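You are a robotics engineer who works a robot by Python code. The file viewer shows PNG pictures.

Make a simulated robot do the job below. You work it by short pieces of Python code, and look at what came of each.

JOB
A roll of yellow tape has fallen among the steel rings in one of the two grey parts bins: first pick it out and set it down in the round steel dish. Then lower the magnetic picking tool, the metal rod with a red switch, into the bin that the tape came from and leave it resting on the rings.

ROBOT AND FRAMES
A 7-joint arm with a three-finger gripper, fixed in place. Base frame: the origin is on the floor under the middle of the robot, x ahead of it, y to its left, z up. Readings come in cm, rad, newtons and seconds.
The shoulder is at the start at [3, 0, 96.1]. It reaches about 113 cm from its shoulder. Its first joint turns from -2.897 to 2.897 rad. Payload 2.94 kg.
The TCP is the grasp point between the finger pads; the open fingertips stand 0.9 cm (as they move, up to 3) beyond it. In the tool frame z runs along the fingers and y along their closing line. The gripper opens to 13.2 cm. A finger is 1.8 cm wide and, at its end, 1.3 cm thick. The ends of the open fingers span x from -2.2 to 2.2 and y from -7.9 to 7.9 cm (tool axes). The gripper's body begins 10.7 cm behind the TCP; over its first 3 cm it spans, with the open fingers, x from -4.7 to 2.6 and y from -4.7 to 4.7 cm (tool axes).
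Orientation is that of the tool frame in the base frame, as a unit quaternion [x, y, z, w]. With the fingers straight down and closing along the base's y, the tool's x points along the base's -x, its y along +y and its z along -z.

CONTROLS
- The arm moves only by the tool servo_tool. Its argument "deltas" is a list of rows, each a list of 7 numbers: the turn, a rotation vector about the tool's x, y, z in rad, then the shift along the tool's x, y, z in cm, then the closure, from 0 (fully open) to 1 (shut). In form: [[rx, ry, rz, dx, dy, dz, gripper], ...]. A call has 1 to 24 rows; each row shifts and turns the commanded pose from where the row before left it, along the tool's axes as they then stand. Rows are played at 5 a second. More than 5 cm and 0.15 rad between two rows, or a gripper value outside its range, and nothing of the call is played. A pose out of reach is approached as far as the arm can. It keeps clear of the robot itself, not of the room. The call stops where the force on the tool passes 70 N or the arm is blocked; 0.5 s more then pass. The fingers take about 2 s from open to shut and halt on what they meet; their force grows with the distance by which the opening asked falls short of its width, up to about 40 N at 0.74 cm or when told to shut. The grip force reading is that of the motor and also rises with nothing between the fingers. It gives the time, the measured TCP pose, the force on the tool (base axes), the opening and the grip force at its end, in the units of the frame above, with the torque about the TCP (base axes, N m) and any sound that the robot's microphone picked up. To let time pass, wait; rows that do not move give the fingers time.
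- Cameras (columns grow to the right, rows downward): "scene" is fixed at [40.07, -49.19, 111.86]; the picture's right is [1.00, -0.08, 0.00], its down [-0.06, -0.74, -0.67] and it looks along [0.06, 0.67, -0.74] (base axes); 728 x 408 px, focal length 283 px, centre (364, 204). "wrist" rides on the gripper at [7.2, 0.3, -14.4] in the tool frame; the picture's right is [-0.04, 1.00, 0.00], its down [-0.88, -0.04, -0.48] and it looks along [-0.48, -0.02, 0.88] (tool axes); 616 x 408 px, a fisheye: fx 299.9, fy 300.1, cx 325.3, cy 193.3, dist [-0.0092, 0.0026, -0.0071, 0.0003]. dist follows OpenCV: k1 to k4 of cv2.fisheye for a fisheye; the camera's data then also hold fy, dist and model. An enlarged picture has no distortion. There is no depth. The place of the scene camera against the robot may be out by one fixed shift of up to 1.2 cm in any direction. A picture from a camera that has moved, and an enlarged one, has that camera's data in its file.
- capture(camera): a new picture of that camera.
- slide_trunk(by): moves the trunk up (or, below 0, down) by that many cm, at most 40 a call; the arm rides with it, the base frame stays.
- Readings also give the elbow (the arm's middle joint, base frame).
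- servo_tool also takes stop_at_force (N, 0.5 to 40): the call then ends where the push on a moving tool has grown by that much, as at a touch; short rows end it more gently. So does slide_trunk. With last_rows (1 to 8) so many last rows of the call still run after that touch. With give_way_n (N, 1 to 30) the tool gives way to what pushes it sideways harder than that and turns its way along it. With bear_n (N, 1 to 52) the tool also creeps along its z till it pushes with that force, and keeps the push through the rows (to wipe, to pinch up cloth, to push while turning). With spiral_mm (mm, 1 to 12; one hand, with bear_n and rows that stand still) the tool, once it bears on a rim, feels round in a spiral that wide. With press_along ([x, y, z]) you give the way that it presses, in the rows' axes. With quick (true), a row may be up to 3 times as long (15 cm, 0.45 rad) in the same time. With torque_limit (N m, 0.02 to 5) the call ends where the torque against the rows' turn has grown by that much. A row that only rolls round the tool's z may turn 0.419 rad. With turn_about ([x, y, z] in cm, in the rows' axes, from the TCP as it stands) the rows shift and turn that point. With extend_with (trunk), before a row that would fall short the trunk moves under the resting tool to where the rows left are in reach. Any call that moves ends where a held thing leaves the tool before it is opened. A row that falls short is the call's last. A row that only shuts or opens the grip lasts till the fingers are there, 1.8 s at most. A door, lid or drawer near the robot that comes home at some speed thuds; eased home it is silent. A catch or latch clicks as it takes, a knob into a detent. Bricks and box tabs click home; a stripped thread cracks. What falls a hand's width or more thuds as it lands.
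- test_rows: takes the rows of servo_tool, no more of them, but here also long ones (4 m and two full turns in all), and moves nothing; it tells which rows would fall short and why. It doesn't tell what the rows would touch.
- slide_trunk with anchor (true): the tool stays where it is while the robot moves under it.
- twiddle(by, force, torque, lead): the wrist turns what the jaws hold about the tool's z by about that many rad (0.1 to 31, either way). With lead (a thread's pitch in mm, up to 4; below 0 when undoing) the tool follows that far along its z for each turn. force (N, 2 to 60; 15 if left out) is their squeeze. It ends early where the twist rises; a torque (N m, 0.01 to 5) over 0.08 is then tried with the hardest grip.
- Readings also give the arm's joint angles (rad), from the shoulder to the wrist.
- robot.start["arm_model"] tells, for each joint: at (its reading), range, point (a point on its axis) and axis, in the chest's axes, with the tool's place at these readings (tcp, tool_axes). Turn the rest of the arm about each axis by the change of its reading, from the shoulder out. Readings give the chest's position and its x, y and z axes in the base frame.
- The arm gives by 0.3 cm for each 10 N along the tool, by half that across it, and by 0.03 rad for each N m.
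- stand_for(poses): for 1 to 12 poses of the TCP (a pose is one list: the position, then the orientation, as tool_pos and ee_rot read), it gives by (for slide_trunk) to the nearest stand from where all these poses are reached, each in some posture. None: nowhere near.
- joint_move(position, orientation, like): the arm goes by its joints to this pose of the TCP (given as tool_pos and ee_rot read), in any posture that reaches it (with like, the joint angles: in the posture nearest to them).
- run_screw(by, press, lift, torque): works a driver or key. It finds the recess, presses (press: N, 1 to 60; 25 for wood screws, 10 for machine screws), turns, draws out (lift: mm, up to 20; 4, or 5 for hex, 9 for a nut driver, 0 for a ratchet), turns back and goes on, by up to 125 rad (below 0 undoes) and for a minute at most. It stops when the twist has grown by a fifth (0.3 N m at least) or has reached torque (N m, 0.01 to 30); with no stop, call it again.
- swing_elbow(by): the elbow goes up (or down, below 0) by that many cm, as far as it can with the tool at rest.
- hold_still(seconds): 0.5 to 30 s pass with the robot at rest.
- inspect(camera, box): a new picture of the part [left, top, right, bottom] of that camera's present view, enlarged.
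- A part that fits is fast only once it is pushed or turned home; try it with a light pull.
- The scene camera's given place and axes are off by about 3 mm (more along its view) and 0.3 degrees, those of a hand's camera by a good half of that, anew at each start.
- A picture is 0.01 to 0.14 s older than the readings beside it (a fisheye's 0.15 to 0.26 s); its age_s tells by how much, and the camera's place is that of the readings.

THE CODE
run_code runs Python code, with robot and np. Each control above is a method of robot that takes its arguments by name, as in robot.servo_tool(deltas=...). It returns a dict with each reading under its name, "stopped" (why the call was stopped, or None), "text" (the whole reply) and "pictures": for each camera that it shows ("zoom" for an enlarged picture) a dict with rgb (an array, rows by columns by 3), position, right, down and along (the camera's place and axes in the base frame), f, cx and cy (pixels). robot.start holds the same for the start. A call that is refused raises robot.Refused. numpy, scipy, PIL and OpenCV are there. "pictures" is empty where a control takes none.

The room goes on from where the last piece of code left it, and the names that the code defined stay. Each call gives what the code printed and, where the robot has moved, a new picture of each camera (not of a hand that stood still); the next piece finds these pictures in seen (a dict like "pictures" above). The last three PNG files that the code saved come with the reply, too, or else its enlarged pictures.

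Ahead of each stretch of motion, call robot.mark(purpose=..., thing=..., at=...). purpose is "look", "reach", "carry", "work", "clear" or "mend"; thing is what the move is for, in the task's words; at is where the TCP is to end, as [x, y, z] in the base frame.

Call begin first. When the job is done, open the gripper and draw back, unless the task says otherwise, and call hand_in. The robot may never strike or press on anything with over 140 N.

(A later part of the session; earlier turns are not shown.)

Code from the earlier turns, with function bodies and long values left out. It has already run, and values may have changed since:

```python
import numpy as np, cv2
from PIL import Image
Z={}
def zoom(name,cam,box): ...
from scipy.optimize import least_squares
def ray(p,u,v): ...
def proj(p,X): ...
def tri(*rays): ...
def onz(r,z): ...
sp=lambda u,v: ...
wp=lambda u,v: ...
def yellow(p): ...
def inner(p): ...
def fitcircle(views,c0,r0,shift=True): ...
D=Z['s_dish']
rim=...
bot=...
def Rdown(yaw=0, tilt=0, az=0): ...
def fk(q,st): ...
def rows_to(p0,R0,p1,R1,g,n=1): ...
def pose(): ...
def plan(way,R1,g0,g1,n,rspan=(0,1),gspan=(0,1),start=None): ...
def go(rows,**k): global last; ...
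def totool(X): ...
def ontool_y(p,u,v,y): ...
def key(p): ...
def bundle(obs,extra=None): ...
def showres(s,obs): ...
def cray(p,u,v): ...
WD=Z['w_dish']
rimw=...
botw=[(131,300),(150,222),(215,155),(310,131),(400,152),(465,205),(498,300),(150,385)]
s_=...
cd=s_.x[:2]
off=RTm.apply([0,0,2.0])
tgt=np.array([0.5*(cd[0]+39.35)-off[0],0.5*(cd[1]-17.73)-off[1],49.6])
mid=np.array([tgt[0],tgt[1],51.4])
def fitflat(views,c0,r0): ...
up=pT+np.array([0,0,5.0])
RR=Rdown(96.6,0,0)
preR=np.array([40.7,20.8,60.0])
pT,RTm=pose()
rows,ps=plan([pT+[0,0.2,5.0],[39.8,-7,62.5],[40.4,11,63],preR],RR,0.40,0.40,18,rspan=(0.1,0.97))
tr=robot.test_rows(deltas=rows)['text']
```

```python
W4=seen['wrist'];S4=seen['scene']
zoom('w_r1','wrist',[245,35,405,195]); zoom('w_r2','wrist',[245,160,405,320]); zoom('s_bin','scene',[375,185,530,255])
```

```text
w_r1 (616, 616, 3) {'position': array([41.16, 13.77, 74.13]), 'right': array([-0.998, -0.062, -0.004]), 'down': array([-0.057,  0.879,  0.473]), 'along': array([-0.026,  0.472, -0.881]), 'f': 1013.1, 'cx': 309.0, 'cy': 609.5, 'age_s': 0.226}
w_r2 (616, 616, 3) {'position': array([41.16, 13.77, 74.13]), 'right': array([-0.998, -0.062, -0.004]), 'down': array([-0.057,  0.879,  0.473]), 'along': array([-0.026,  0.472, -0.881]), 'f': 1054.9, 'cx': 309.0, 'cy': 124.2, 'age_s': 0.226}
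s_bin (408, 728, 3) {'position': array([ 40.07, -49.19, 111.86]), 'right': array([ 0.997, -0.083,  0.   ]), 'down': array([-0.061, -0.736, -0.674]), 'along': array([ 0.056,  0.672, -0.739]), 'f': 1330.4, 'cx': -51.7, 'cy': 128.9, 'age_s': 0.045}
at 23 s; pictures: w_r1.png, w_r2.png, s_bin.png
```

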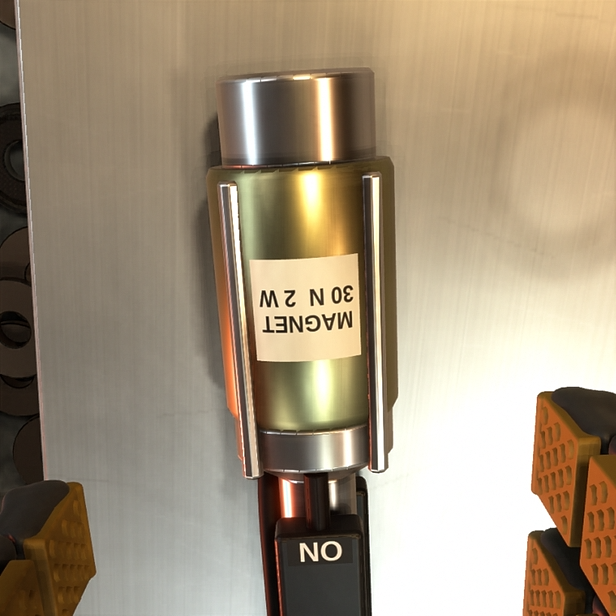

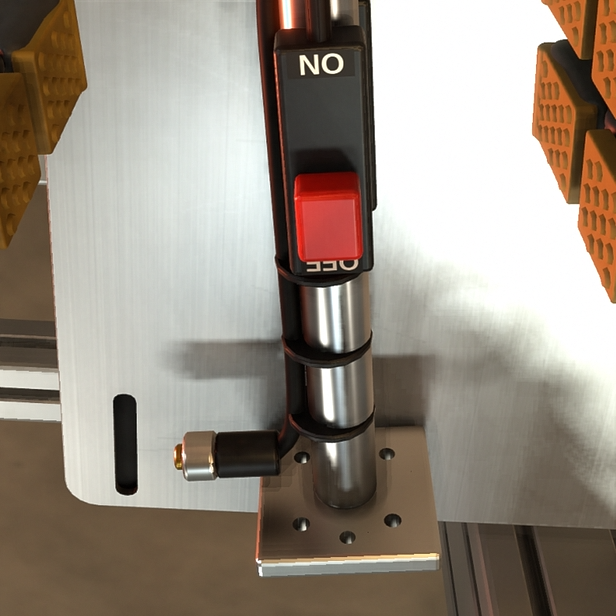

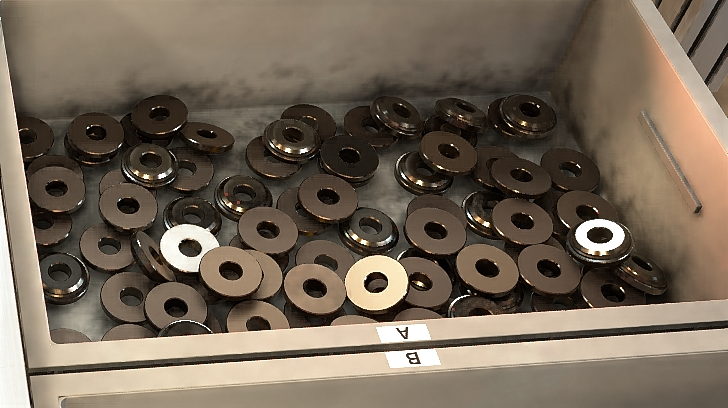

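```python
R1=Z['w_r1'];R2=Z['w_r2'];SR2=Z['s_rod2'];SR3=Z['s_rod3'];WS=Z['w_shelf'];SB=Z['s_bin']
pT,RTm=pose()
print('label',tri(cray(R1,307,310),cray(SR3,355,165),cray(WS,190,319)))
print('ON',tri(cray(R1,321,551),cray(SR3,323,28),cray(WS,288,293)))
print('slot',tri(cray(R2,125,444),cray(SR2,492,162),cray(WS,399,428)))
print('plate c1',tri(cray(R2,256,559),cray(SR2,349,50)))
print('plate c2',tri(cray(R2,439,553),cray(SR2,186,69)))
print('plate low c2',tri(cray(R2,425,427),cray(SR2,196,200)))
print('conn',tri(cray(R2,174,457),cray(SR2,438,139)))
print('switch',tri(cray(R2,329,228),cray(SR2,325,270)))
for n,q in [('tipL',(218,82)),('tipR',(375,72)),('b0L',(207,172)),('b0R',(392,162)),('b1L',(229,408)),('b1R',(398,398)),('capL',(240,455)),('capR',(390,448))]:
    print(n,onz(cray(R1,*q),49.0))
for n,q in [('shaft',(336,315)),('shaft',(343,470))]: print(n,onz(cray(R2,*q),49.5))
def ortho(p,z,x0,x1,y0,y1,s=14,fix=True):
    xs_,ys_=np.meshgrid(np.arange(x0,x1,1/s),np.arange(y1,y0,-1/s))
    uv=proj(p,np.c_[xs_.ravel(),ys_.ravel(),np.full(xs_.size,z)]).astype(np.float32)
    im=cv2.remap(p['rgb'],uv[:,0].reshape(xs_.shape),uv[:,1].reshape(xs_.shape),cv2.INTER_CUBIC)
    im=(255*(im/255.)**0.7).astype(np.uint8)
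    for x in range(int(np.ceil(x0/5)*5),int(x1),5):
        cv2.line(im,(int((x-x0)*s),0),(int((x-x0)*s),8),(0,255,255),1); cv2.putText(im,str(x),(int((x-x0)*s)-8,22),0,0.4,(0,255,255))
    for y in range(int(np.ceil(y0/5)*5),int(y1),5):
        cv2.line(im,(0,int((y1-y)*s)),(8,int((y1-y)*s)),(0,255,255),1); cv2.putText(im,str(y),(10,int((y1-y)*s)+4),0,0.4,(0,255,255))
    return im
zoom('w_bin','wrist',[30,0,260,200])
Image.fromarray(ortho(Z['w_bin'],18.3,50,110,0,42,18)).save('o_w.png')
Image.fromarray(ortho(SB,19,50,110,0,42,18)).save('o_s.png')
```

```text
label (array([41.03, 18.59, 51.27]), [0.14, 0.06, 0.19])
ON (array([40.34, 24.21, 51.69]), [0.11, 0.01, 0.11])
slot (array([45.95, 41.41, 46.97]), [0.07, 0.06, 0.05])
plate c1 (array([41.13, 39.08, 53.36]), [0.03, 0.03])
plate c2 (array([35.74, 39.39, 52.66]), [0.05, 0.05])
plate low c2 (array([35.63, 39.57, 47.31]), [0.03, 0.03])
conn (array([43.92, 38.78, 49.92]), [0.01, 0.01])
switch (array([39.89, 27.71, 53.19]), [0.04, 0.04])
tipL [43.17 14.17 49.  ]
tipR [39.74 13.77 49.  ]
b0L [43.39 16.01 49.  ]
b0R [39.19 15.54 49.  ]
b1L [42.76 21.51 49.  ]
b1R [38.49 20.99 49.  ]
capL [42.44 22.75 49.  ]
capR [38.56 22.32 49.  ]
shaft [39.21 33.22 49.5 ]
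shaft [38.53 39.45 49.5 ]
w_bin (616, 616, 3) {'position': array([41.16, 13.77, 74.13]), 'right': array([-0.998, -0.062, -0.004]), 'down': array([-0.057,  0.879,  0.473]), 'along': array([-0.026,  0.472, -0.881]), 'f': 282.6, 'cx': 605.9, 'cy': 605.9, 'age_s': 0.226}
at 23 s; pictures: w_bin.png, o_w.png, o_s.png
```

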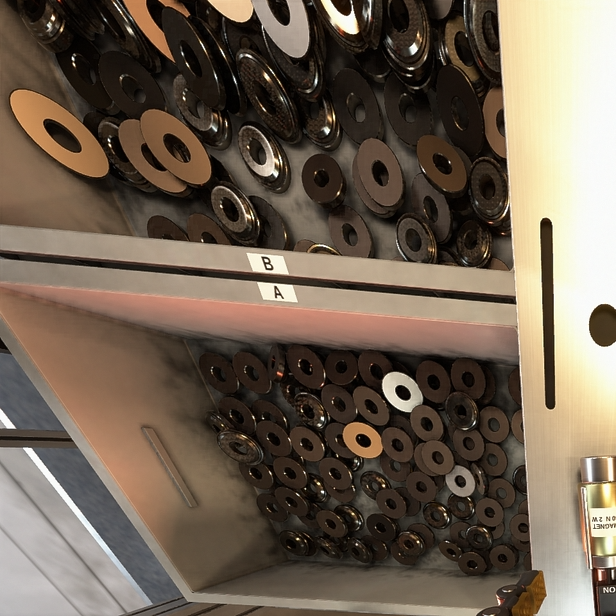

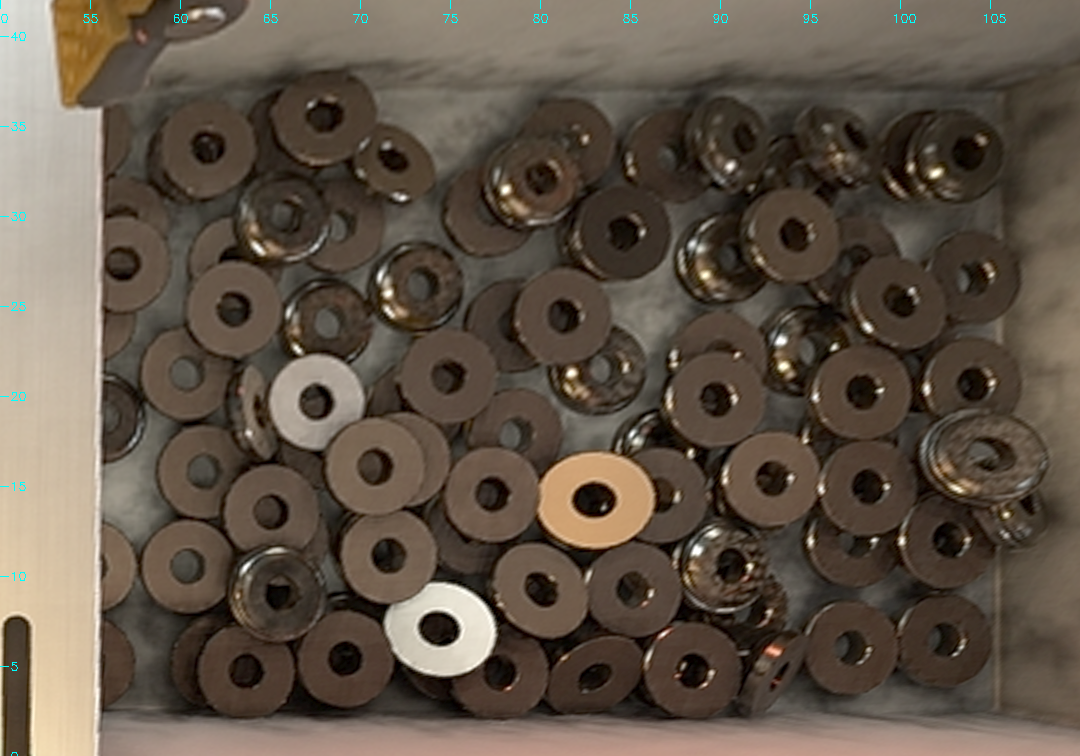

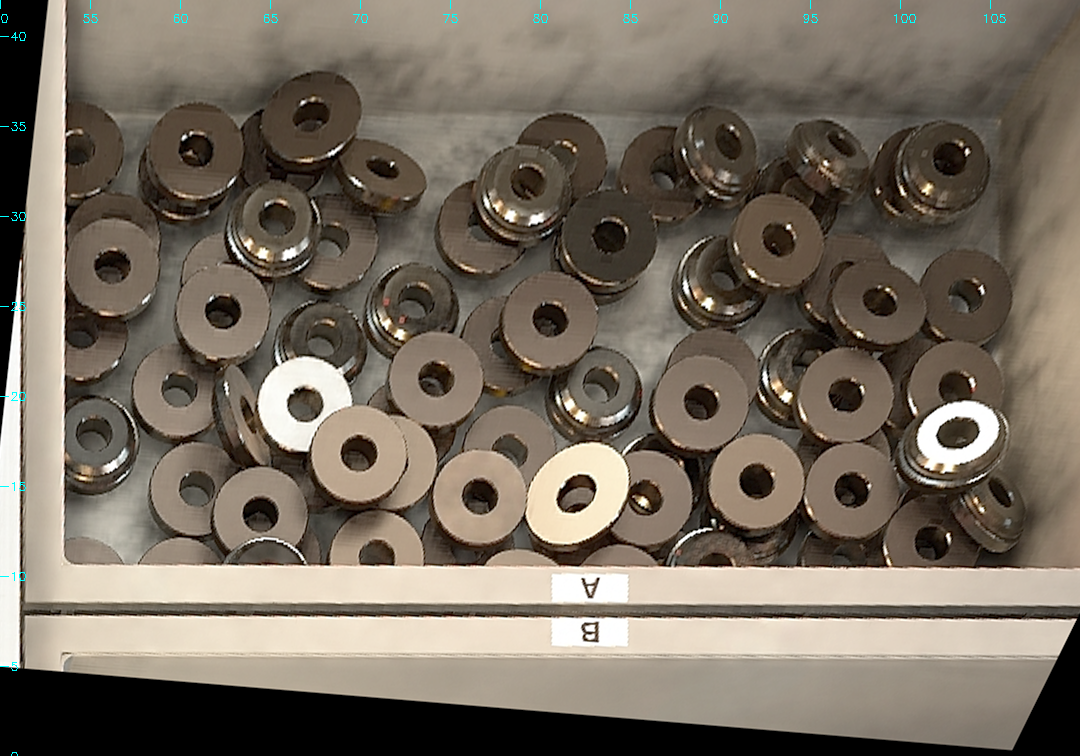

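```python
pT,RTm=pose()
for t in [8,10,12,14,16]:
    Rp=Rdown(-2.7,t,-2.7); zt=Rp.apply([0,0,1])
    for z in [20.5,19.5,18.5]:
        tcp=np.array([77.4,20.95,z])-zt*1.55
        rows=rows_to(pT,RTm,[70,20,55],Rp,0.5,6)+rows_to([70,20,55],Rp,tcp,Rp,0.5,10)
        print(t,z,tcp.round(1),robot.test_rows(deltas=rows)['text'][:130])
# heights of the landing rings
WB=Z['w_bin']
def from_ortho(p,z,px,py,s=18): 
    uv=proj(p,[50+px/s,42-py/s,z])[0]; return cray(p,*uv)
for a,b in [((448,377),(435,379)),((862,392),(846,396)),((716,398),(701,401)),((772,479),(755,481)),((562,316),(549,319)),((374,466),(358,453)),((868,486),(852,489))]:
    print(tri(from_ortho(WB,18.3,*a),from_ortho(SB,19,*b)))
for w in [(396,132),(390,167),(392,172),(388,195)]: print(ontool_y(W4,*w,3.98))
```

```text
8 20.5 [77.2 21.  22. ] would fall short: row 16 (row 16: joint 2 at its end (1 is at the shoulder); short by 2.2 cm and 0.0 rad; no clear posture reaches
8 19.5 [77.2 21.  21. ] would fall short: row 16 (row 16: joint 2 at its end (1 is at the shoulder); short by 2.9 cm and 0.0 rad; no clear posture reaches
8 18.5 [77.2 21.  20. ] would fall short: row 16 (row 16: joint 2 at its end (1 is at the shoulder); short by 3.8 cm and 0.0 rad; no clear posture reaches
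10 20.5 [77.1 21.  22. ] would fall short: row 16 (row 16: joint 2 at its end (1 is at the shoulder); short by 1.3 cm and 0.0 rad; no clear posture reaches
10 19.5 [77.1 21.  21. ] would fall short: row 16 (row 16: joint 2 at its end (1 is at the shoulder); short by 2.2 cm and 0.0 rad; no clear posture reaches
10 18.5 [77.1 21.  20. ] would fall short: row 16 (row 16: joint 2 at its end (1 is at the shoulder); short by 3.0 cm and 0.0 rad; no clear posture reaches
12 20.5 [77.1 21.  22. ] would fall short: row 16 (row 16: joint 2 at its end (1 is at the shoulder); short by 0.4 cm and 0.0 rad; no clear posture reaches
12 19.5 [77.1 21.  21. ] would fall short: row 16 (row 16: joint 2 at its end (1 is at the shoulder); short by 1.3 cm and 0.0 rad; no clear posture reaches
12 18.5 [77.1 21.  20. ] would fall short: row 16 (row 16: joint 2 at its end (1 is at the shoulder); short by 2.2 cm and 0.0 rad; no clear posture reaches
14 20.5 [77. 21. 22.] every row is in reach
14 19.5 [77. 21. 21.] would fall short: row 16 (row 16: joint 2 at its end (1 is at the shoulder); short by 0.5 cm and 0.0 rad; no clear posture reaches
14 18.5 [77. 21. 20.] would fall short: row 16 (row 16: joint 2 at its end (1 is at the shoulder); short by 1.2 cm and 0.0 rad; no clear posture reaches
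16 20.5 [77. 21. 22.] every row is in reach
16 19.5 [77. 21. 21.] every row is in reach
16 18.5 [77. 21. 20.] would fall short: row 16 (row 16: joint 2 at its end (1 is at the shoulder); short by 0.6 cm and 0.0 rad; no clear posture reaches
(array([74.59, 20.94, 18.55]), [0.02, 0.02])
(array([97.56, 20.1 , 18.45]), [0.07, 0.07])
(array([89.44, 19.77, 18.51]), [0.05, 0.05])
(array([92.45, 15.29, 18.58]), [0.05, 0.05])
(array([80.94, 24.32, 18.5 ]), [0.04, 0.04])
(array([69.92, 15.99, 19.7 ]), [0.04, 0.04])
(array([97.9 , 14.91, 18.46]), [0.08, 0.08])
[2.33 3.98 1.3 ]
[-0.29  3.98  2.47]
[-0.34  3.98  1.83]
[-2.33  3.98  2.58]
at 23 s; pictures: scene, wrist
```

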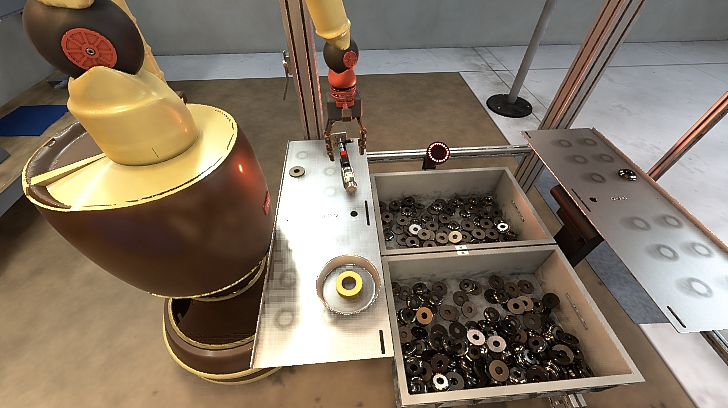

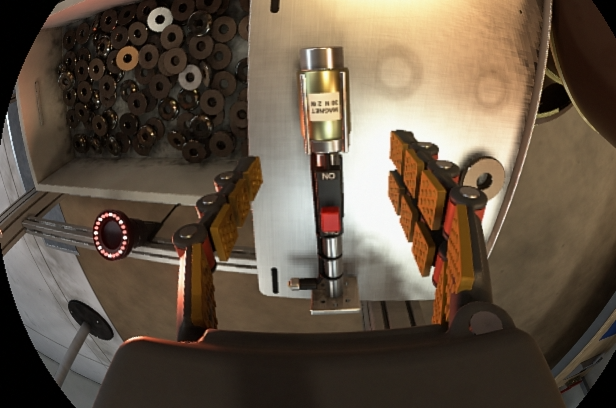

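```python
RG=Rdown(96.9,15,96.9); zG=RG.apply([0,0,1])
axis_pt=np.array([40.79,19.9,49.12]); gR=axis_pt-1.5*zG; print(gR)
rows,ps=plan([gR+np.array([0.02,-0.1,3.5]),gR],RG,0.40,0.49,9,rspan=(0,0.65),gspan=(0,0.6))
tr=robot.test_rows(deltas=rows)['text']; print(tr)
if tr.startswith('every'):
    robot.mark(purpose='reach',thing='magnetic picking tool',at=[float(x) for x in gR])
    go(rows)
    zoom('w_g','wrist',[205,40,445,280]); zoom('s_g','scene',[305,128,395,200])
```

```text
[40.837 19.515 50.569]
max step 1.26 0.055
every row is in reach
clock: 25.3
tool_pos: [41.02, 19.53, 50.7]
ee_rot: [0.744, -0.655, -0.098, -0.087]
ft_force: [0.7, 0.0, 0.6]
moment: [-0.01, 0.01, 0.04]
gripper_width: 6.76
grip_force: 0.1
joint angles: [-0.312, 0.12, 1.452, 1.283, 0.86, 0.344, -2.206]
elbow: [26.82, 7.61, 115.25]
joints allow a turn about the tool's z of: [6.283, -0.873]
trunk travel left (down, up): [-3.6, 50.4]
chest position: [0.35, 0.27, 97.16]
chest axes: [[1.0, 0.0, -0.0034], [0.0, 1.0, -0.0019], [0.0034, 0.0019, 1.0]]
w_g (616, 616, 3) {'position': array([42.1 ,  8.96, 62.77]), 'right': array([-0.996, -0.085,  0.01 ]), 'down': array([-0.055,  0.723,  0.689]), 'along': array([-0.066,  0.686, -0.725]), 'f': 655.3, 'cx': 308.7, 'cy': 401.1, 'age_s': 0.219}
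s_g (408, 728, 3) {'position': array([ 40.07, -49.19, 111.86]), 'right': array([ 0.997, -0.083,  0.   ]), 'down': array([-0.061, -0.736, -0.674]), 'along': array([ 0.056,  0.672, -0.739]), 'f': 1605.1, 'cx': 443.3, 'cy': 430.7, 'age_s': 0.038}
at 25 s; pictures: scene, wrist, w_g.png, s_g.png
```

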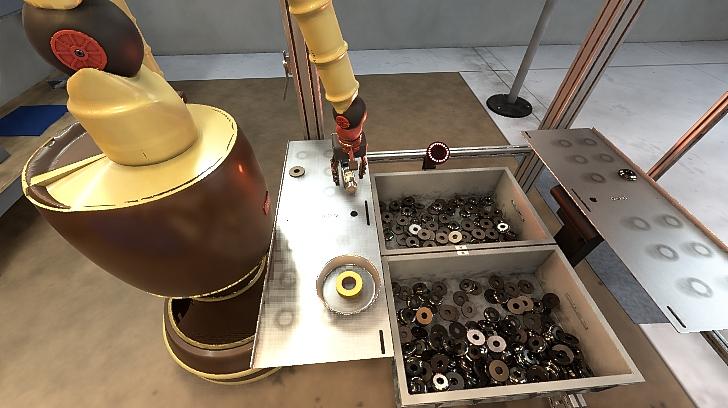

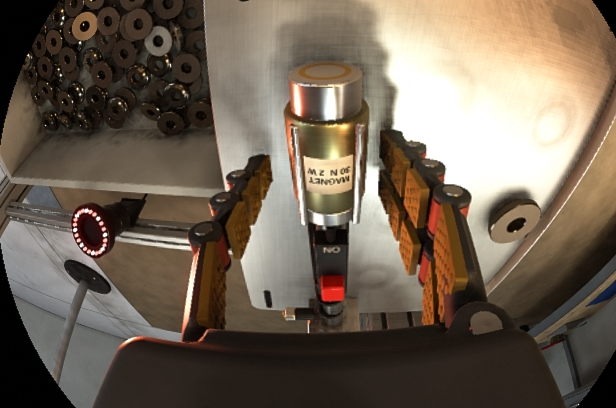

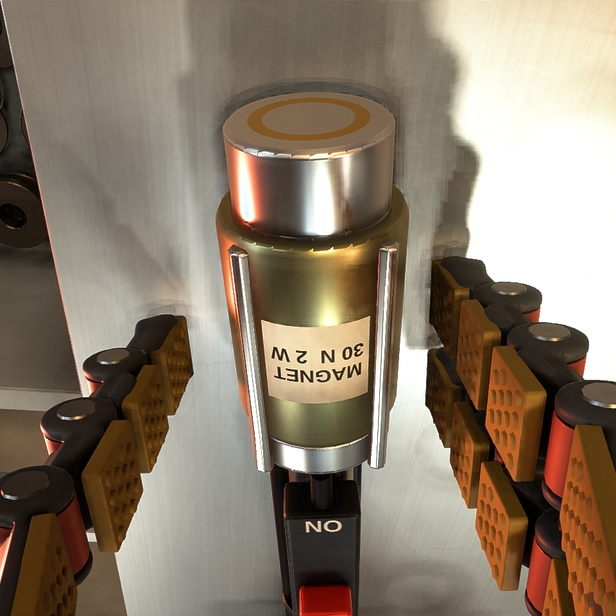

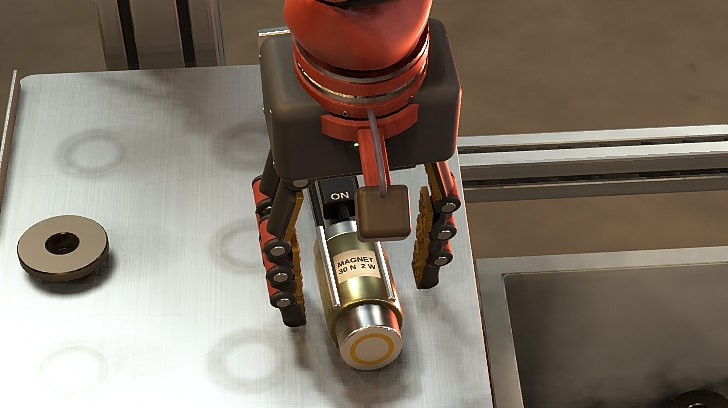

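```python
pT,RTm=pose(); G=Z['w_g']
for w,y in [((433,262),3.38),((429,318),3.38),((429,350),3.38),((424,400),3.38),((187,317),-3.38),((194,370),-3.38)]:
    t=ontool_y(G,*w,y); print(t,(pT+RTm.apply(t)).round(2))
lab=tri(cray(G,315,360),cray(R1,307,310),cray(SR3,355,165)); print(lab,totool(lab[0]))
robot.mark(purpose='reach',thing='magnetic picking tool',at=[float(x) for x in pT])
go([[0,0,0,0,0,0,0.60],[0,0,0,0,0,0,0.70],[0,0,0,0,0,0,0.80]])
zoom('w_g2','wrist',[205,60,445,330])
```

```text
[1.85 3.38 2.9 ] [37.8  18.08 47.42]
[0.16 3.38 3.11] [37.59 19.75 47.65]
[-0.72  3.38  2.87] [37.49 20.53 48.11]
[-2.6   3.38  3.31] [37.24 22.45 48.18]
[ 0.7  -3.38  2.56] [44.38 19.95 48.05]
[-0.89 -3.38  2.5 ] [44.18 21.46 48.52]
(array([40.99, 18.48, 51.29]), [0.0, 0.05, 0.05]) [ 0.85  0.16 -0.84]
clock: 26.8
tool_pos: [40.88, 19.57, 50.87]
ee_rot: [0.744, -0.655, -0.098, -0.085]
ft_force: [-1.8, -1.3, 2.5]
mean force: [-0.75, -0.58, 0.54]
moment: [-0.06, 0.2, 0.03]
gripper_width: 4.24
grip_force: 38.3
joint angles: [-0.316, 0.122, 1.449, 1.288, 0.852, 0.344, -2.199]
elbow: [26.47, 7.82, 115.34]
joints allow a turn about the tool's z of: [6.283, -0.873]
trunk travel left (down, up): [-3.6, 50.4]
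chest position: [0.33, 0.24, 97.16]
chest axes: [[1.0, -0.0001, -0.0032], [0.0001, 1.0, -0.0017], [0.0032, 0.0017, 1.0]]
w_g2 (616, 616, 3) {'position': array([41.96,  9.04, 62.7 ]), 'right': array([-0.996, -0.086,  0.012]), 'down': array([-0.054,  0.725,  0.686]), 'along': array([-0.067,  0.683, -0.727]), 'f': 597.1, 'cx': 308.6, 'cy': 303.4, 'age_s': 0.231}
at 27 s; pictures: scene, wrist, w_g2.png
```

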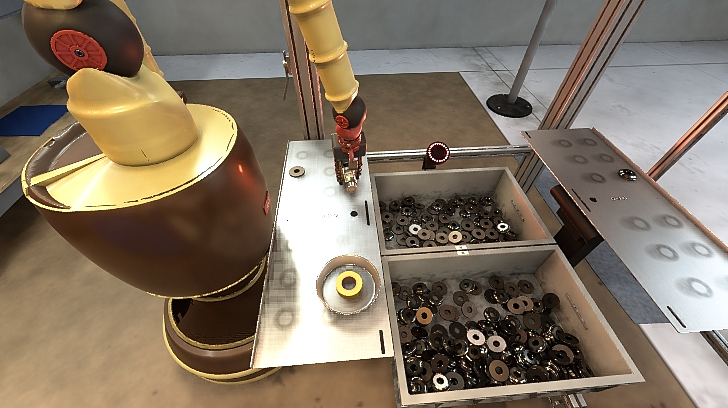

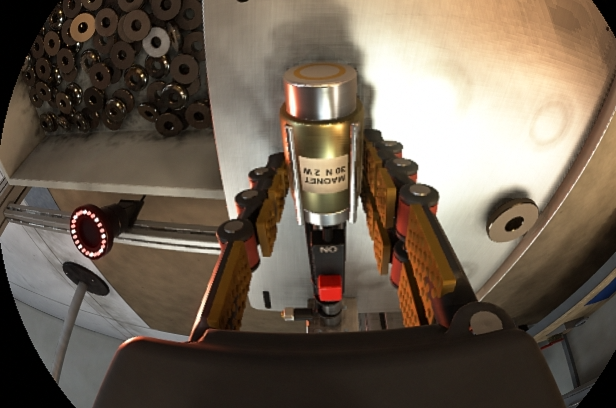

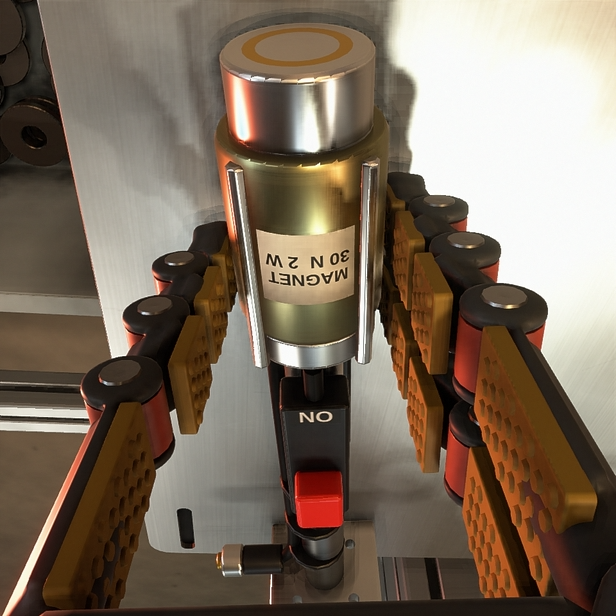

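```python
pT,RTm=pose(); pG,RGm=pT.copy(),RTm
lift=pT+np.array([0.3,0,5.0])
rows,ps=plan([lift],RTm,0.80,0.80,5)
robot.mark(purpose='carry',thing='magnetic picking tool',at=[float(x) for x in lift])
go(rows)
zoom('w_g3','wrist',[205,60,445,330]); zoom('s_g','scene',[305,115,395,200])
```

```text
max step 1.21 0.0
clock: 28.3
tool_pos: [41.13, 19.43, 55.64]
ee_rot: [0.745, -0.655, -0.094, -0.083]
ft_force: [-0.6, 0.0, -7.2]
moment: [-0.37, -0.03, 0.1]
gripper_width: 4.24
grip_force: 38.3
joint angles: [-0.316, 0.035, 1.354, 1.428, 0.757, 0.368, -2.1]
elbow: [25.43, 7.21, 119.45]
joints allow a turn about the tool's z of: [6.109, -1.047]
trunk travel left (down, up): [-2.8, 51.2]
chest position: [0.4, 0.3, 97.16]
chest axes: [[1.0, 0.0, -0.0039], [0.0, 1.0, -0.0022], [0.0039, 0.0022, 1.0]]
w_g3 (616, 616, 3) {'position': array([42.15,  8.96, 67.69]), 'right': array([-0.996, -0.085,  0.012]), 'down': array([-0.054,  0.732,  0.68 ]), 'along': array([-0.067,  0.676, -0.733]), 'f': 597.1, 'cx': 308.6, 'cy': 303.4, 'age_s': 0.21}
s_g (408, 728, 3) {'position': array([ 40.07, -49.19, 111.86]), 'right': array([ 0.997, -0.083,  0.   ]), 'down': array([-0.061, -0.736, -0.674]), 'along': array([ 0.056,  0.672, -0.739]), 'f': 1359.6, 'cx': 431.2, 'cy': 427.2, 'age_s': 0.03}
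at 28 s; pictures: scene, wrist, w_g3.png, s_g.png
```

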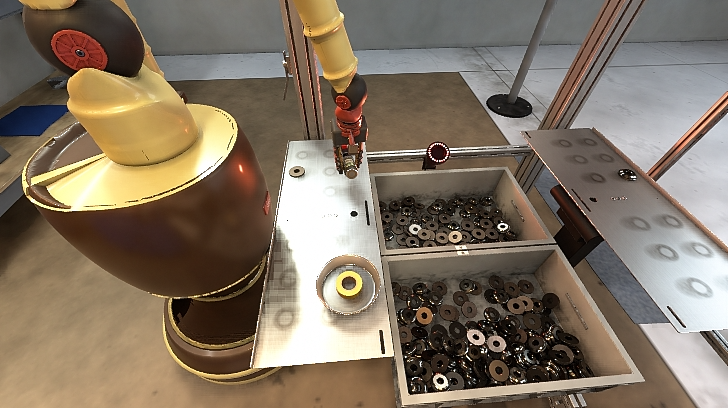

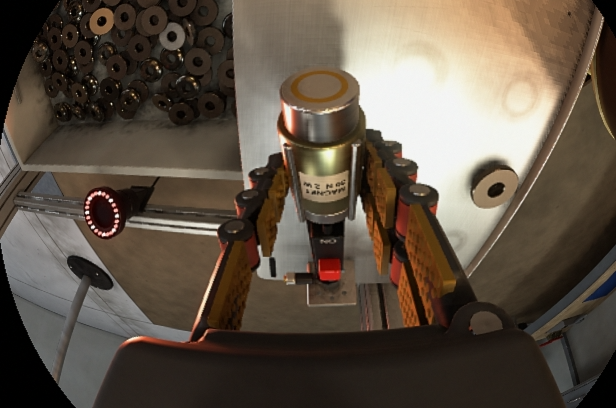

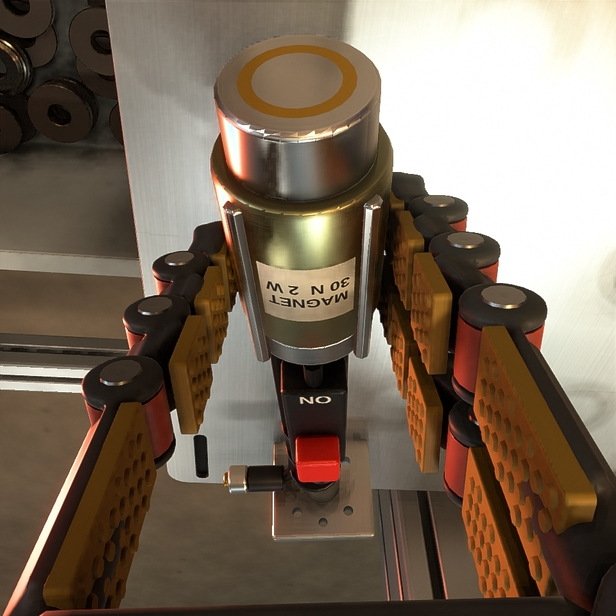

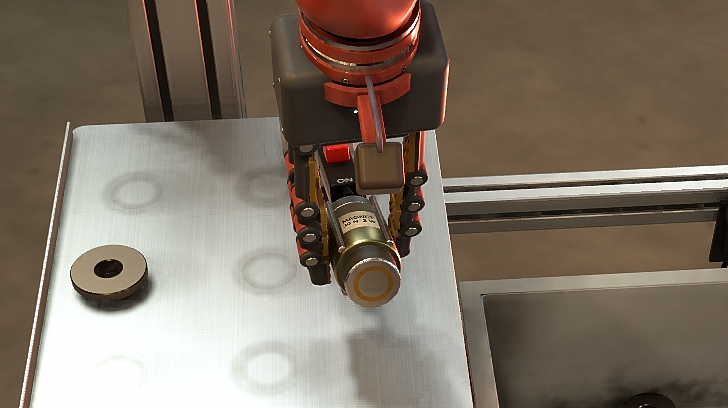

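```python
r=robot.hold_still(seconds=1.0); print(r['text']); last=r
zoom('w_pl','wrist',[270,225,380,325])
G3=Z['w_g3'];G2=Z['w_g2'];SG=Z['s_g']
```

```text
clock: 29.3
tool_pos: [41.23, 19.4, 55.51]
ee_rot: [0.744, -0.655, -0.098, -0.086]
ft_force: [0.2, -0.1, -6.9]
mean force: [0.02, -0.24, -7.24]
moment: [-0.29, 0.03, 0.0]
gripper_width: 4.24
grip_force: 38.3
joint angles: [-0.307, 0.028, 1.363, 1.421, 0.77, 0.377, -2.119]
elbow: [25.33, 7.36, 119.67]
trunk travel left (down, up): [-3.6, 50.4]
chest position: [0.36, 0.1, 97.09]
chest axes: [[1.0, 0.0, -0.004], [0.0, 1.0, -0.0023], [0.004, 0.0023, 1.0]]
w_pl (616, 616, 3) {'position': array([42.31,  8.69, 67.65]), 'right': array([-0.996, -0.086,  0.012]), 'down': array([-0.054,  0.724,  0.688]), 'along': array([-0.069,  0.685, -0.726]), 'f': 1547.4, 'cx': 309.6, 'cy': -142.6, 'age_s': 0.208}
at 29 s; pictures: scene, wrist, w_pl.png
```

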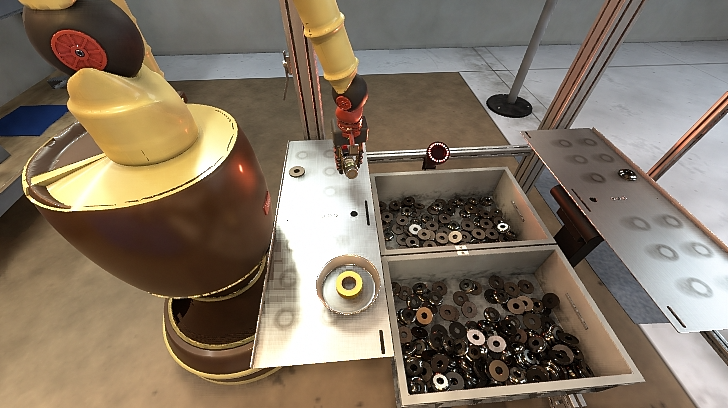

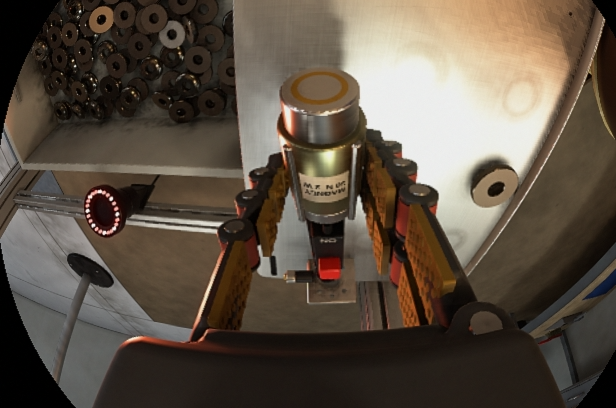

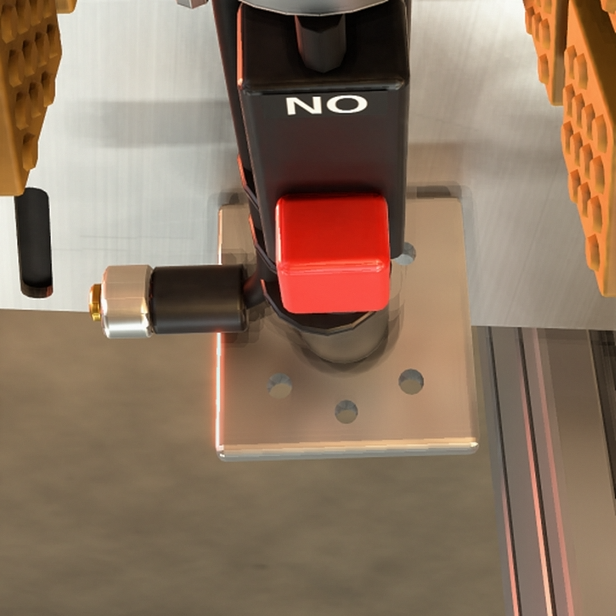

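```python
pT,RTm=pose()
back=np.array([40.9,19.55,50.85])
rows,ps=plan([back],RG,0.80,0.80,7)
robot.mark(purpose='mend',thing='magnetic picking tool',at=[float(x) for x in back])
go(rows)
zoom('w_g4','wrist',[205,60,445,330]); zoom('s_g','scene',[305,128,395,200])
```

```text
max step 0.79 0.001
clock: 30.9
tool_pos: [40.95, 19.8, 51.01]
ee_rot: [0.74, -0.659, -0.102, -0.091]
ft_force: [-0.6, 0.4, -4.0]
moment: [0.24, -0.07, -0.09]
gripper_width: 4.24
grip_force: 38.6
joint angles: [-0.311, 0.094, 1.475, 1.278, 0.871, 0.358, -2.206]
elbow: [26.52, 7.4, 115.23]
joints allow a turn about the tool's z of: [6.283, -0.873]
trunk travel left (down, up): [-3.6, 50.4]
chest position: [0.36, 0.07, 97.09]
chest axes: [[1.0, 0.0, -0.004], [0.0, 1.0, -0.002], [0.004, 0.002, 1.0]]
w_g4 (616, 616, 3) {'position': array([41.92,  8.91, 62.93]), 'right': array([-0.997, -0.074,  0.01 ]), 'down': array([-0.046,  0.715,  0.698]), 'along': array([-0.059,  0.696, -0.716]), 'f': 597.1, 'cx': 308.6, 'cy': 303.4, 'age_s': 0.22}
s_g (408, 728, 3) {'position': array([ 40.07, -49.19, 111.86]), 'right': array([ 0.997, -0.083,  0.   ]), 'down': array([-0.061, -0.736, -0.674]), 'along': array([ 0.056,  0.672, -0.739]), 'f': 1605.1, 'cx': 443.3, 'cy': 430.7, 'age_s': 0.039}
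at 31 s; pictures: scene, wrist, w_g4.png, s_g.png
```

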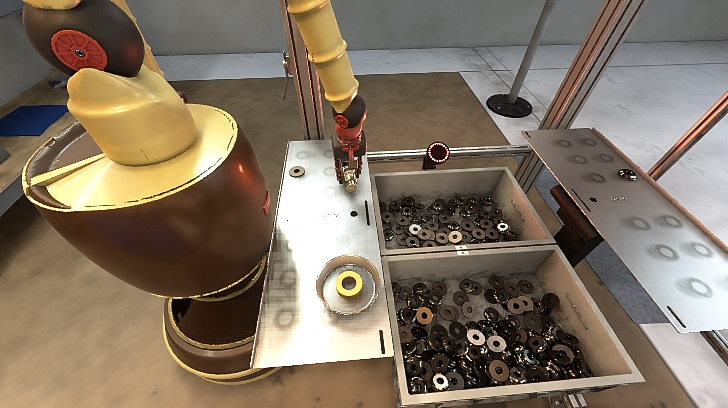

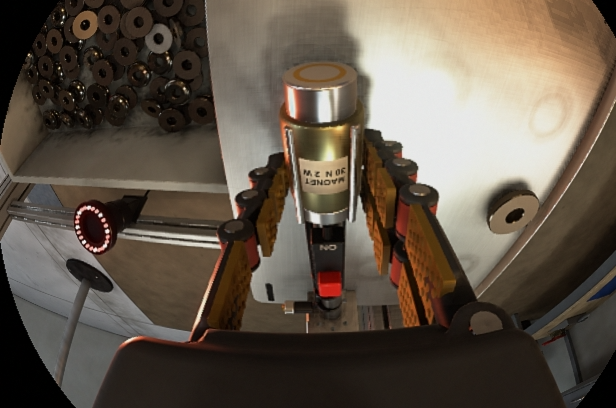

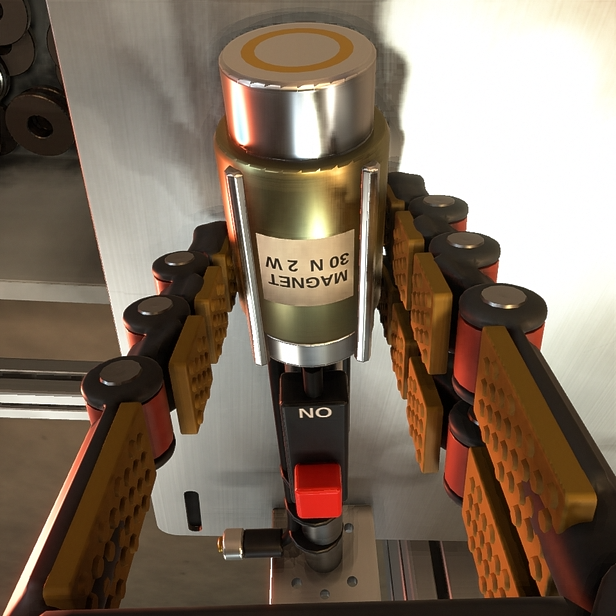

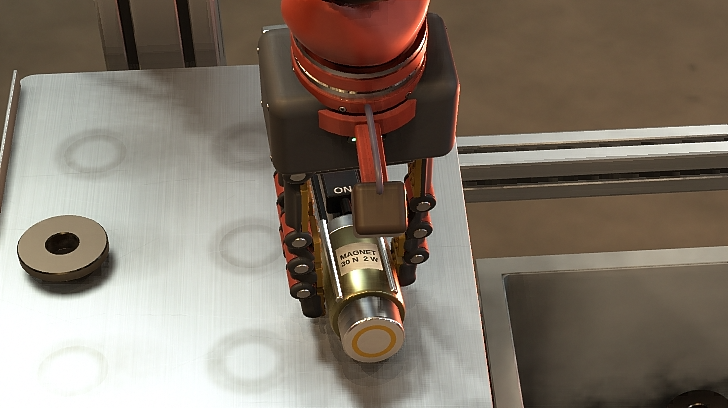

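```python
pT,RTm=pose()
u=np.array([-0.120,0.993,0])
p1=pT+[0,0,-0.22]
p2=p1+u*5.5+[0,0,0.05]
robot.mark(purpose='mend',thing='magnetic picking tool',at=[float(x) for x in p2])
rows=rows_to(pT,RTm,p1,RTm,0.80,1)+[[0,0,0,0,0,0,0.52]]
r2,_=plan([p1+u*2.7+[0,0,0.35],p2],RG,0.52,0.52,6,start=(p1,RTm))
go(rows+r2)
zoom('w_g5','wrist',[205,20,445,300]); zoom('s_g','scene',[305,128,395,200])
```

```text
max step 1.11 0.003
clock: 33.2
tool_pos: [40.21, 25.14, 50.74]
ee_rot: [0.744, -0.657, -0.095, -0.083]
ft_force: [0.4, 0.0, -0.3]
moment: [-0.04, -0.02, -0.01]
gripper_width: 6.36
grip_force: 0.1
joint angles: [-0.454, 0.159, 1.414, 1.272, 0.86, 0.318, -2.066]
elbow: [26.05, 11.48, 115.37]
joints allow a turn about the tool's z of: [6.283, -1.047]
trunk travel left (down, up): [-3.6, 50.4]
chest position: [0.32, 0.14, 97.09]
chest axes: [[1.0, -0.0001, -0.0036], [0.0, 1.0, -0.0027], [0.0036, 0.0027, 1.0]]
w_g5 (616, 616, 3) {'position': array([41.08, 14.63, 62.8 ]), 'right': array([-0.997, -0.082,  0.012]), 'down': array([-0.052,  0.732,  0.679]), 'along': array([-0.064,  0.676, -0.734]), 'f': 561.8, 'cx': 308.6, 'cy': 393.7, 'age_s': 0.213}
s_g (408, 728, 3) {'position': array([ 40.07, -49.19, 111.86]), 'right': array([ 0.997, -0.083,  0.   ]), 'down': array([-0.061, -0.736, -0.674]), 'along': array([ 0.056,  0.672, -0.739]), 'f': 1605.1, 'cx': 443.3, 'cy': 430.7, 'age_s': 0.032}
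at 33 s; pictures: scene, wrist, w_g5.png, s_g.png
```

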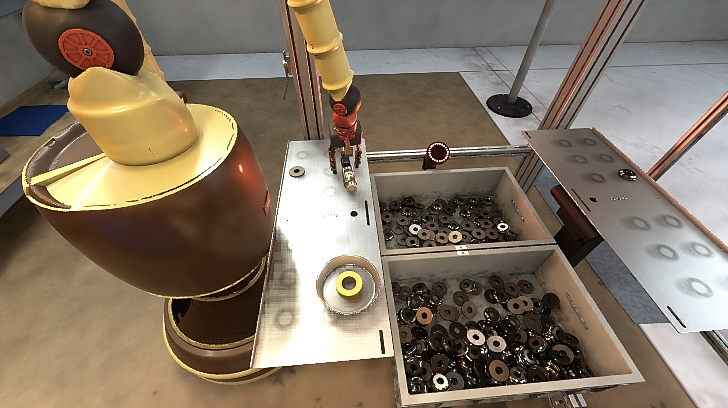

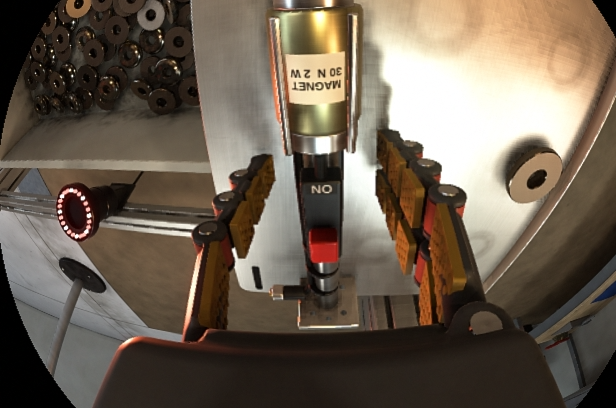

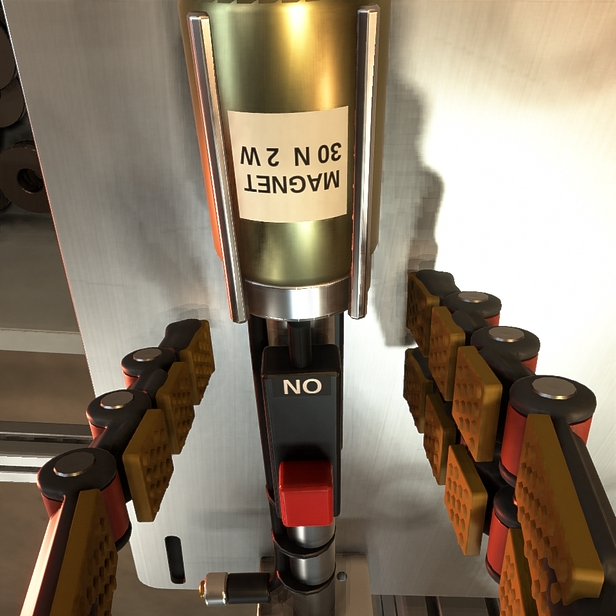

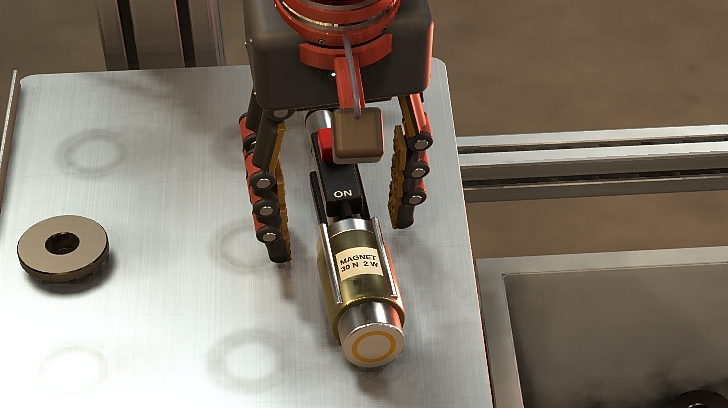

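```python
pT,RTm=pose(); G5=Z['w_g5']; SG=Z['s_g']
def onz_t(p,q,z):
    P=onz(cray(p,*q),z); return P,totool(P)
print('ON',tri(cray(G5,302,387),cray(SG,343,194)), onz_t(G5,(302,387),51.69))
print('label',tri(cray(G5,290,167),cray(SG,358,262)),onz_t(G5,(290,167),51.28))
print('slider top front L/R',onz_t(G5,(280,487),53.2),onz_t(G5,(333,487),53.2))
print('slider top back L/R',onz_t(G5,(283,526),53.2),onz_t(G5,(333,526),53.2))
print('slider base front',onz_t(G5,(305,461),51.7))
print('housing L/R',onz_t(G5,(264,376),51.7),onz_t(G5,(340,376),51.7))
print('rail ends',onz_t(G5,(238,322),50.8),onz_t(G5,(357,319),50.8))
print('cable / block',onz_t(G5,(254,380),49.4),onz_t(G5,(345,380),49.4))
print('plate top corners',onz_t(seen['wrist'],(298,327),52.7),onz_t(seen['wrist'],(359,326),52.7))
```

```text
ON (array([40.39, 24.75, 51.44]), [0.14, 0.14]) (array([40.27, 24.59, 51.69]), array([ 0.3 ,  0.01, -1.06]))
label (array([41.03, 19.03, 51.11]), [0.11, 0.11]) (array([40.92, 18.97, 51.28]), array([ 5.88,  0.06, -2.08]))
slider top front L/R (array([40.71, 26.96, 53.2 ]), array([-2.3 , -0.72, -1.95])) (array([39.26, 26.87, 53.2 ]), array([-2.39,  0.73, -1.92]))
slider top back L/R (array([40.53, 28.82, 53.2 ]), array([-4.11, -0.77, -1.48])) (array([39.05, 28.73, 53.2 ]), array([-4.2 ,  0.71, -1.45]))
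slider base front (array([39.96, 27.59, 51.7 ]), array([-2.62, -0.05, -0.31]))
housing L/R (array([41.29, 24.27, 51.7 ]), array([ 0.72, -0.96, -1.18])) (array([39.3 , 24.13, 51.7 ]), array([ 0.62,  1.03, -1.15]))
rail ends (array([42.03, 23.24, 50.8 ]), array([ 2.03, -1.57, -0.59])) (array([38.95, 22.93, 50.8 ]), array([ 1.96,  1.52, -0.57]))
cable / block (array([41.64, 26.46, 49.4 ]), array([-0.76, -1.58,  1.58])) (array([38.76, 26.27, 49.4 ]), array([-0.92,  1.3 ,  1.62]))
plate top corners (array([41.27, 40.13, 52.7 ]), array([-14.77,  -2.91,   1.79])) (array([35.88, 39.69, 52.7 ]), array([-14.99,   2.5 ,   1.85]))
at 33 s; pictures: none, as the robot has not moved
```

```python
pT,RTm=pose()
p1=pT+u*0.35+np.array([0.08,0,0.12])
robot.mark(purpose='mend',thing='magnetic picking tool',at=[float(x) for x in p1])
rows=rows_to(pT,RTm,p1,RTm,0.62,1)+[[0,0,0,0,0,0,0.72],[0,0,0,0,0,0,0.95]]
go(rows)
zoom('w_g6','wrist',[205,40,445,330]); zoom('s_g','scene',[305,128,395,200])
```

```text
clock: 35.6
tool_pos: [40.27, 25.5, 50.87]
ee_rot: [0.742, -0.658, -0.094, -0.083]
ft_force: [2.7, -0.1, 0.4]
mean force: [1.44, 0.15, 0.19]
moment: [0.06, 0.02, -0.04]
gripper_width: 2.93
grip_force: 40.3
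joint angles: [-0.461, 0.159, 1.405, 1.278, 0.855, 0.316, -2.051]
elbow: [26.02, 11.41, 115.28]
joints allow a turn about the tool's z of: [6.283, -1.222]
trunk travel left (down, up): [-3.6, 50.4]
chest position: [0.34, 0.12, 97.09]
chest axes: [[1.0, 0.0, -0.0038], [0.0, 1.0, -0.0025], [0.0038, 0.0025, 1.0]]
w_g6 (616, 616, 3) {'position': array([41.1 , 15.05, 63.06]), 'right': array([-0.997, -0.078,  0.012]), 'down': array([-0.049,  0.732,  0.679]), 'along': array([-0.062,  0.676, -0.734]), 'f': 548.2, 'cx': 308.5, 'cy': 329.0, 'age_s': 0.206}
s_g (408, 728, 3) {'position': array([ 40.07, -49.19, 111.86]), 'right': array([ 0.997, -0.083,  0.   ]), 'down': array([-0.061, -0.736, -0.674]), 'along': array([ 0.056,  0.672, -0.739]), 'f': 1605.1, 'cx': 443.3, 'cy': 430.7, 'age_s': 0.025}
at 36 s; pictures: scene, wrist, w_g6.png, s_g.png
```

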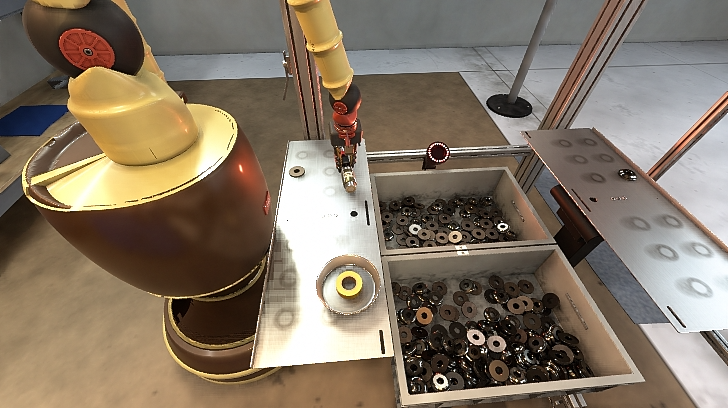

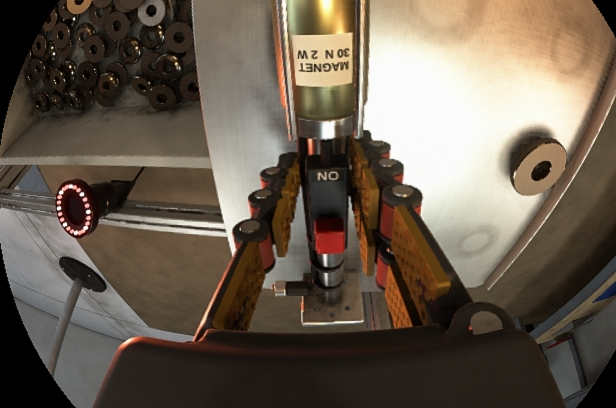

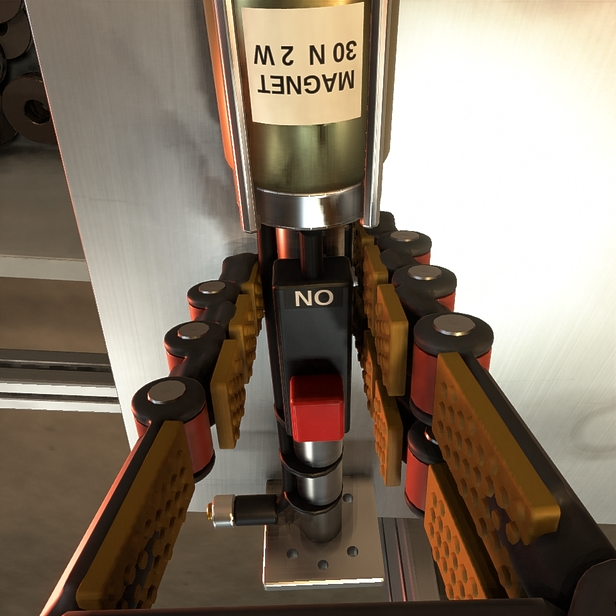

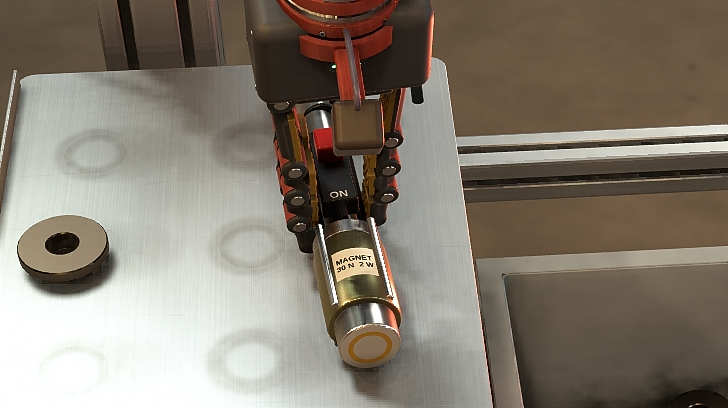

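```python
pT,RTm=pose(); pG,RGm=pT.copy(),RTm
lift=pT+np.array([0.4,0,5.0])
rows,ps=plan([lift],RTm,0.95,0.95,5)
robot.mark(purpose='carry',thing='magnetic picking tool',at=[float(x) for x in lift])
go(rows)
zoom('w_g7','wrist',[205,40,445,330]); zoom('s_g','scene',[305,115,395,200])
```

```text
max step 1.21 0.0
clock: 37.1
tool_pos: [40.74, 25.64, 55.98]
ee_rot: [0.744, -0.657, -0.093, -0.081]
ft_force: [-1.1, -0.2, -8.8]
moment: [-0.07, 0.02, 0.01]
gripper_width: 2.89
grip_force: 39.5
joint angles: [-0.459, 0.087, 1.293, 1.414, 0.747, 0.349, -1.941]
elbow: [25.05, 10.99, 119.63]
joints allow a turn about the tool's z of: [5.934, -1.222]
trunk travel left (down, up): [-2.8, 51.2]
chest position: [0.3, 0.44, 97.08]
chest axes: [[1.0, 0.0, -0.0042], [0.0, 1.0, -0.0029], [0.0042, 0.0029, 1.0]]
w_g7 (616, 616, 3) {'position': array([41.77, 15.19, 68.29]), 'right': array([-0.997, -0.08 ,  0.013]), 'down': array([-0.051,  0.735,  0.676]), 'along': array([-0.064,  0.673, -0.737]), 'f': 548.2, 'cx': 308.5, 'cy': 329.0, 'age_s': 0.219}
s_g (408, 728, 3) {'position': array([ 40.07, -49.19, 111.86]), 'right': array([ 0.997, -0.083,  0.   ]), 'down': array([-0.061, -0.736, -0.674]), 'along': array([ 0.056,  0.672, -0.739]), 'f': 1359.6, 'cx': 431.2, 'cy': 427.2, 'age_s': 0.038}
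at 37 s; pictures: scene, wrist, w_g7.png, s_g.png
```

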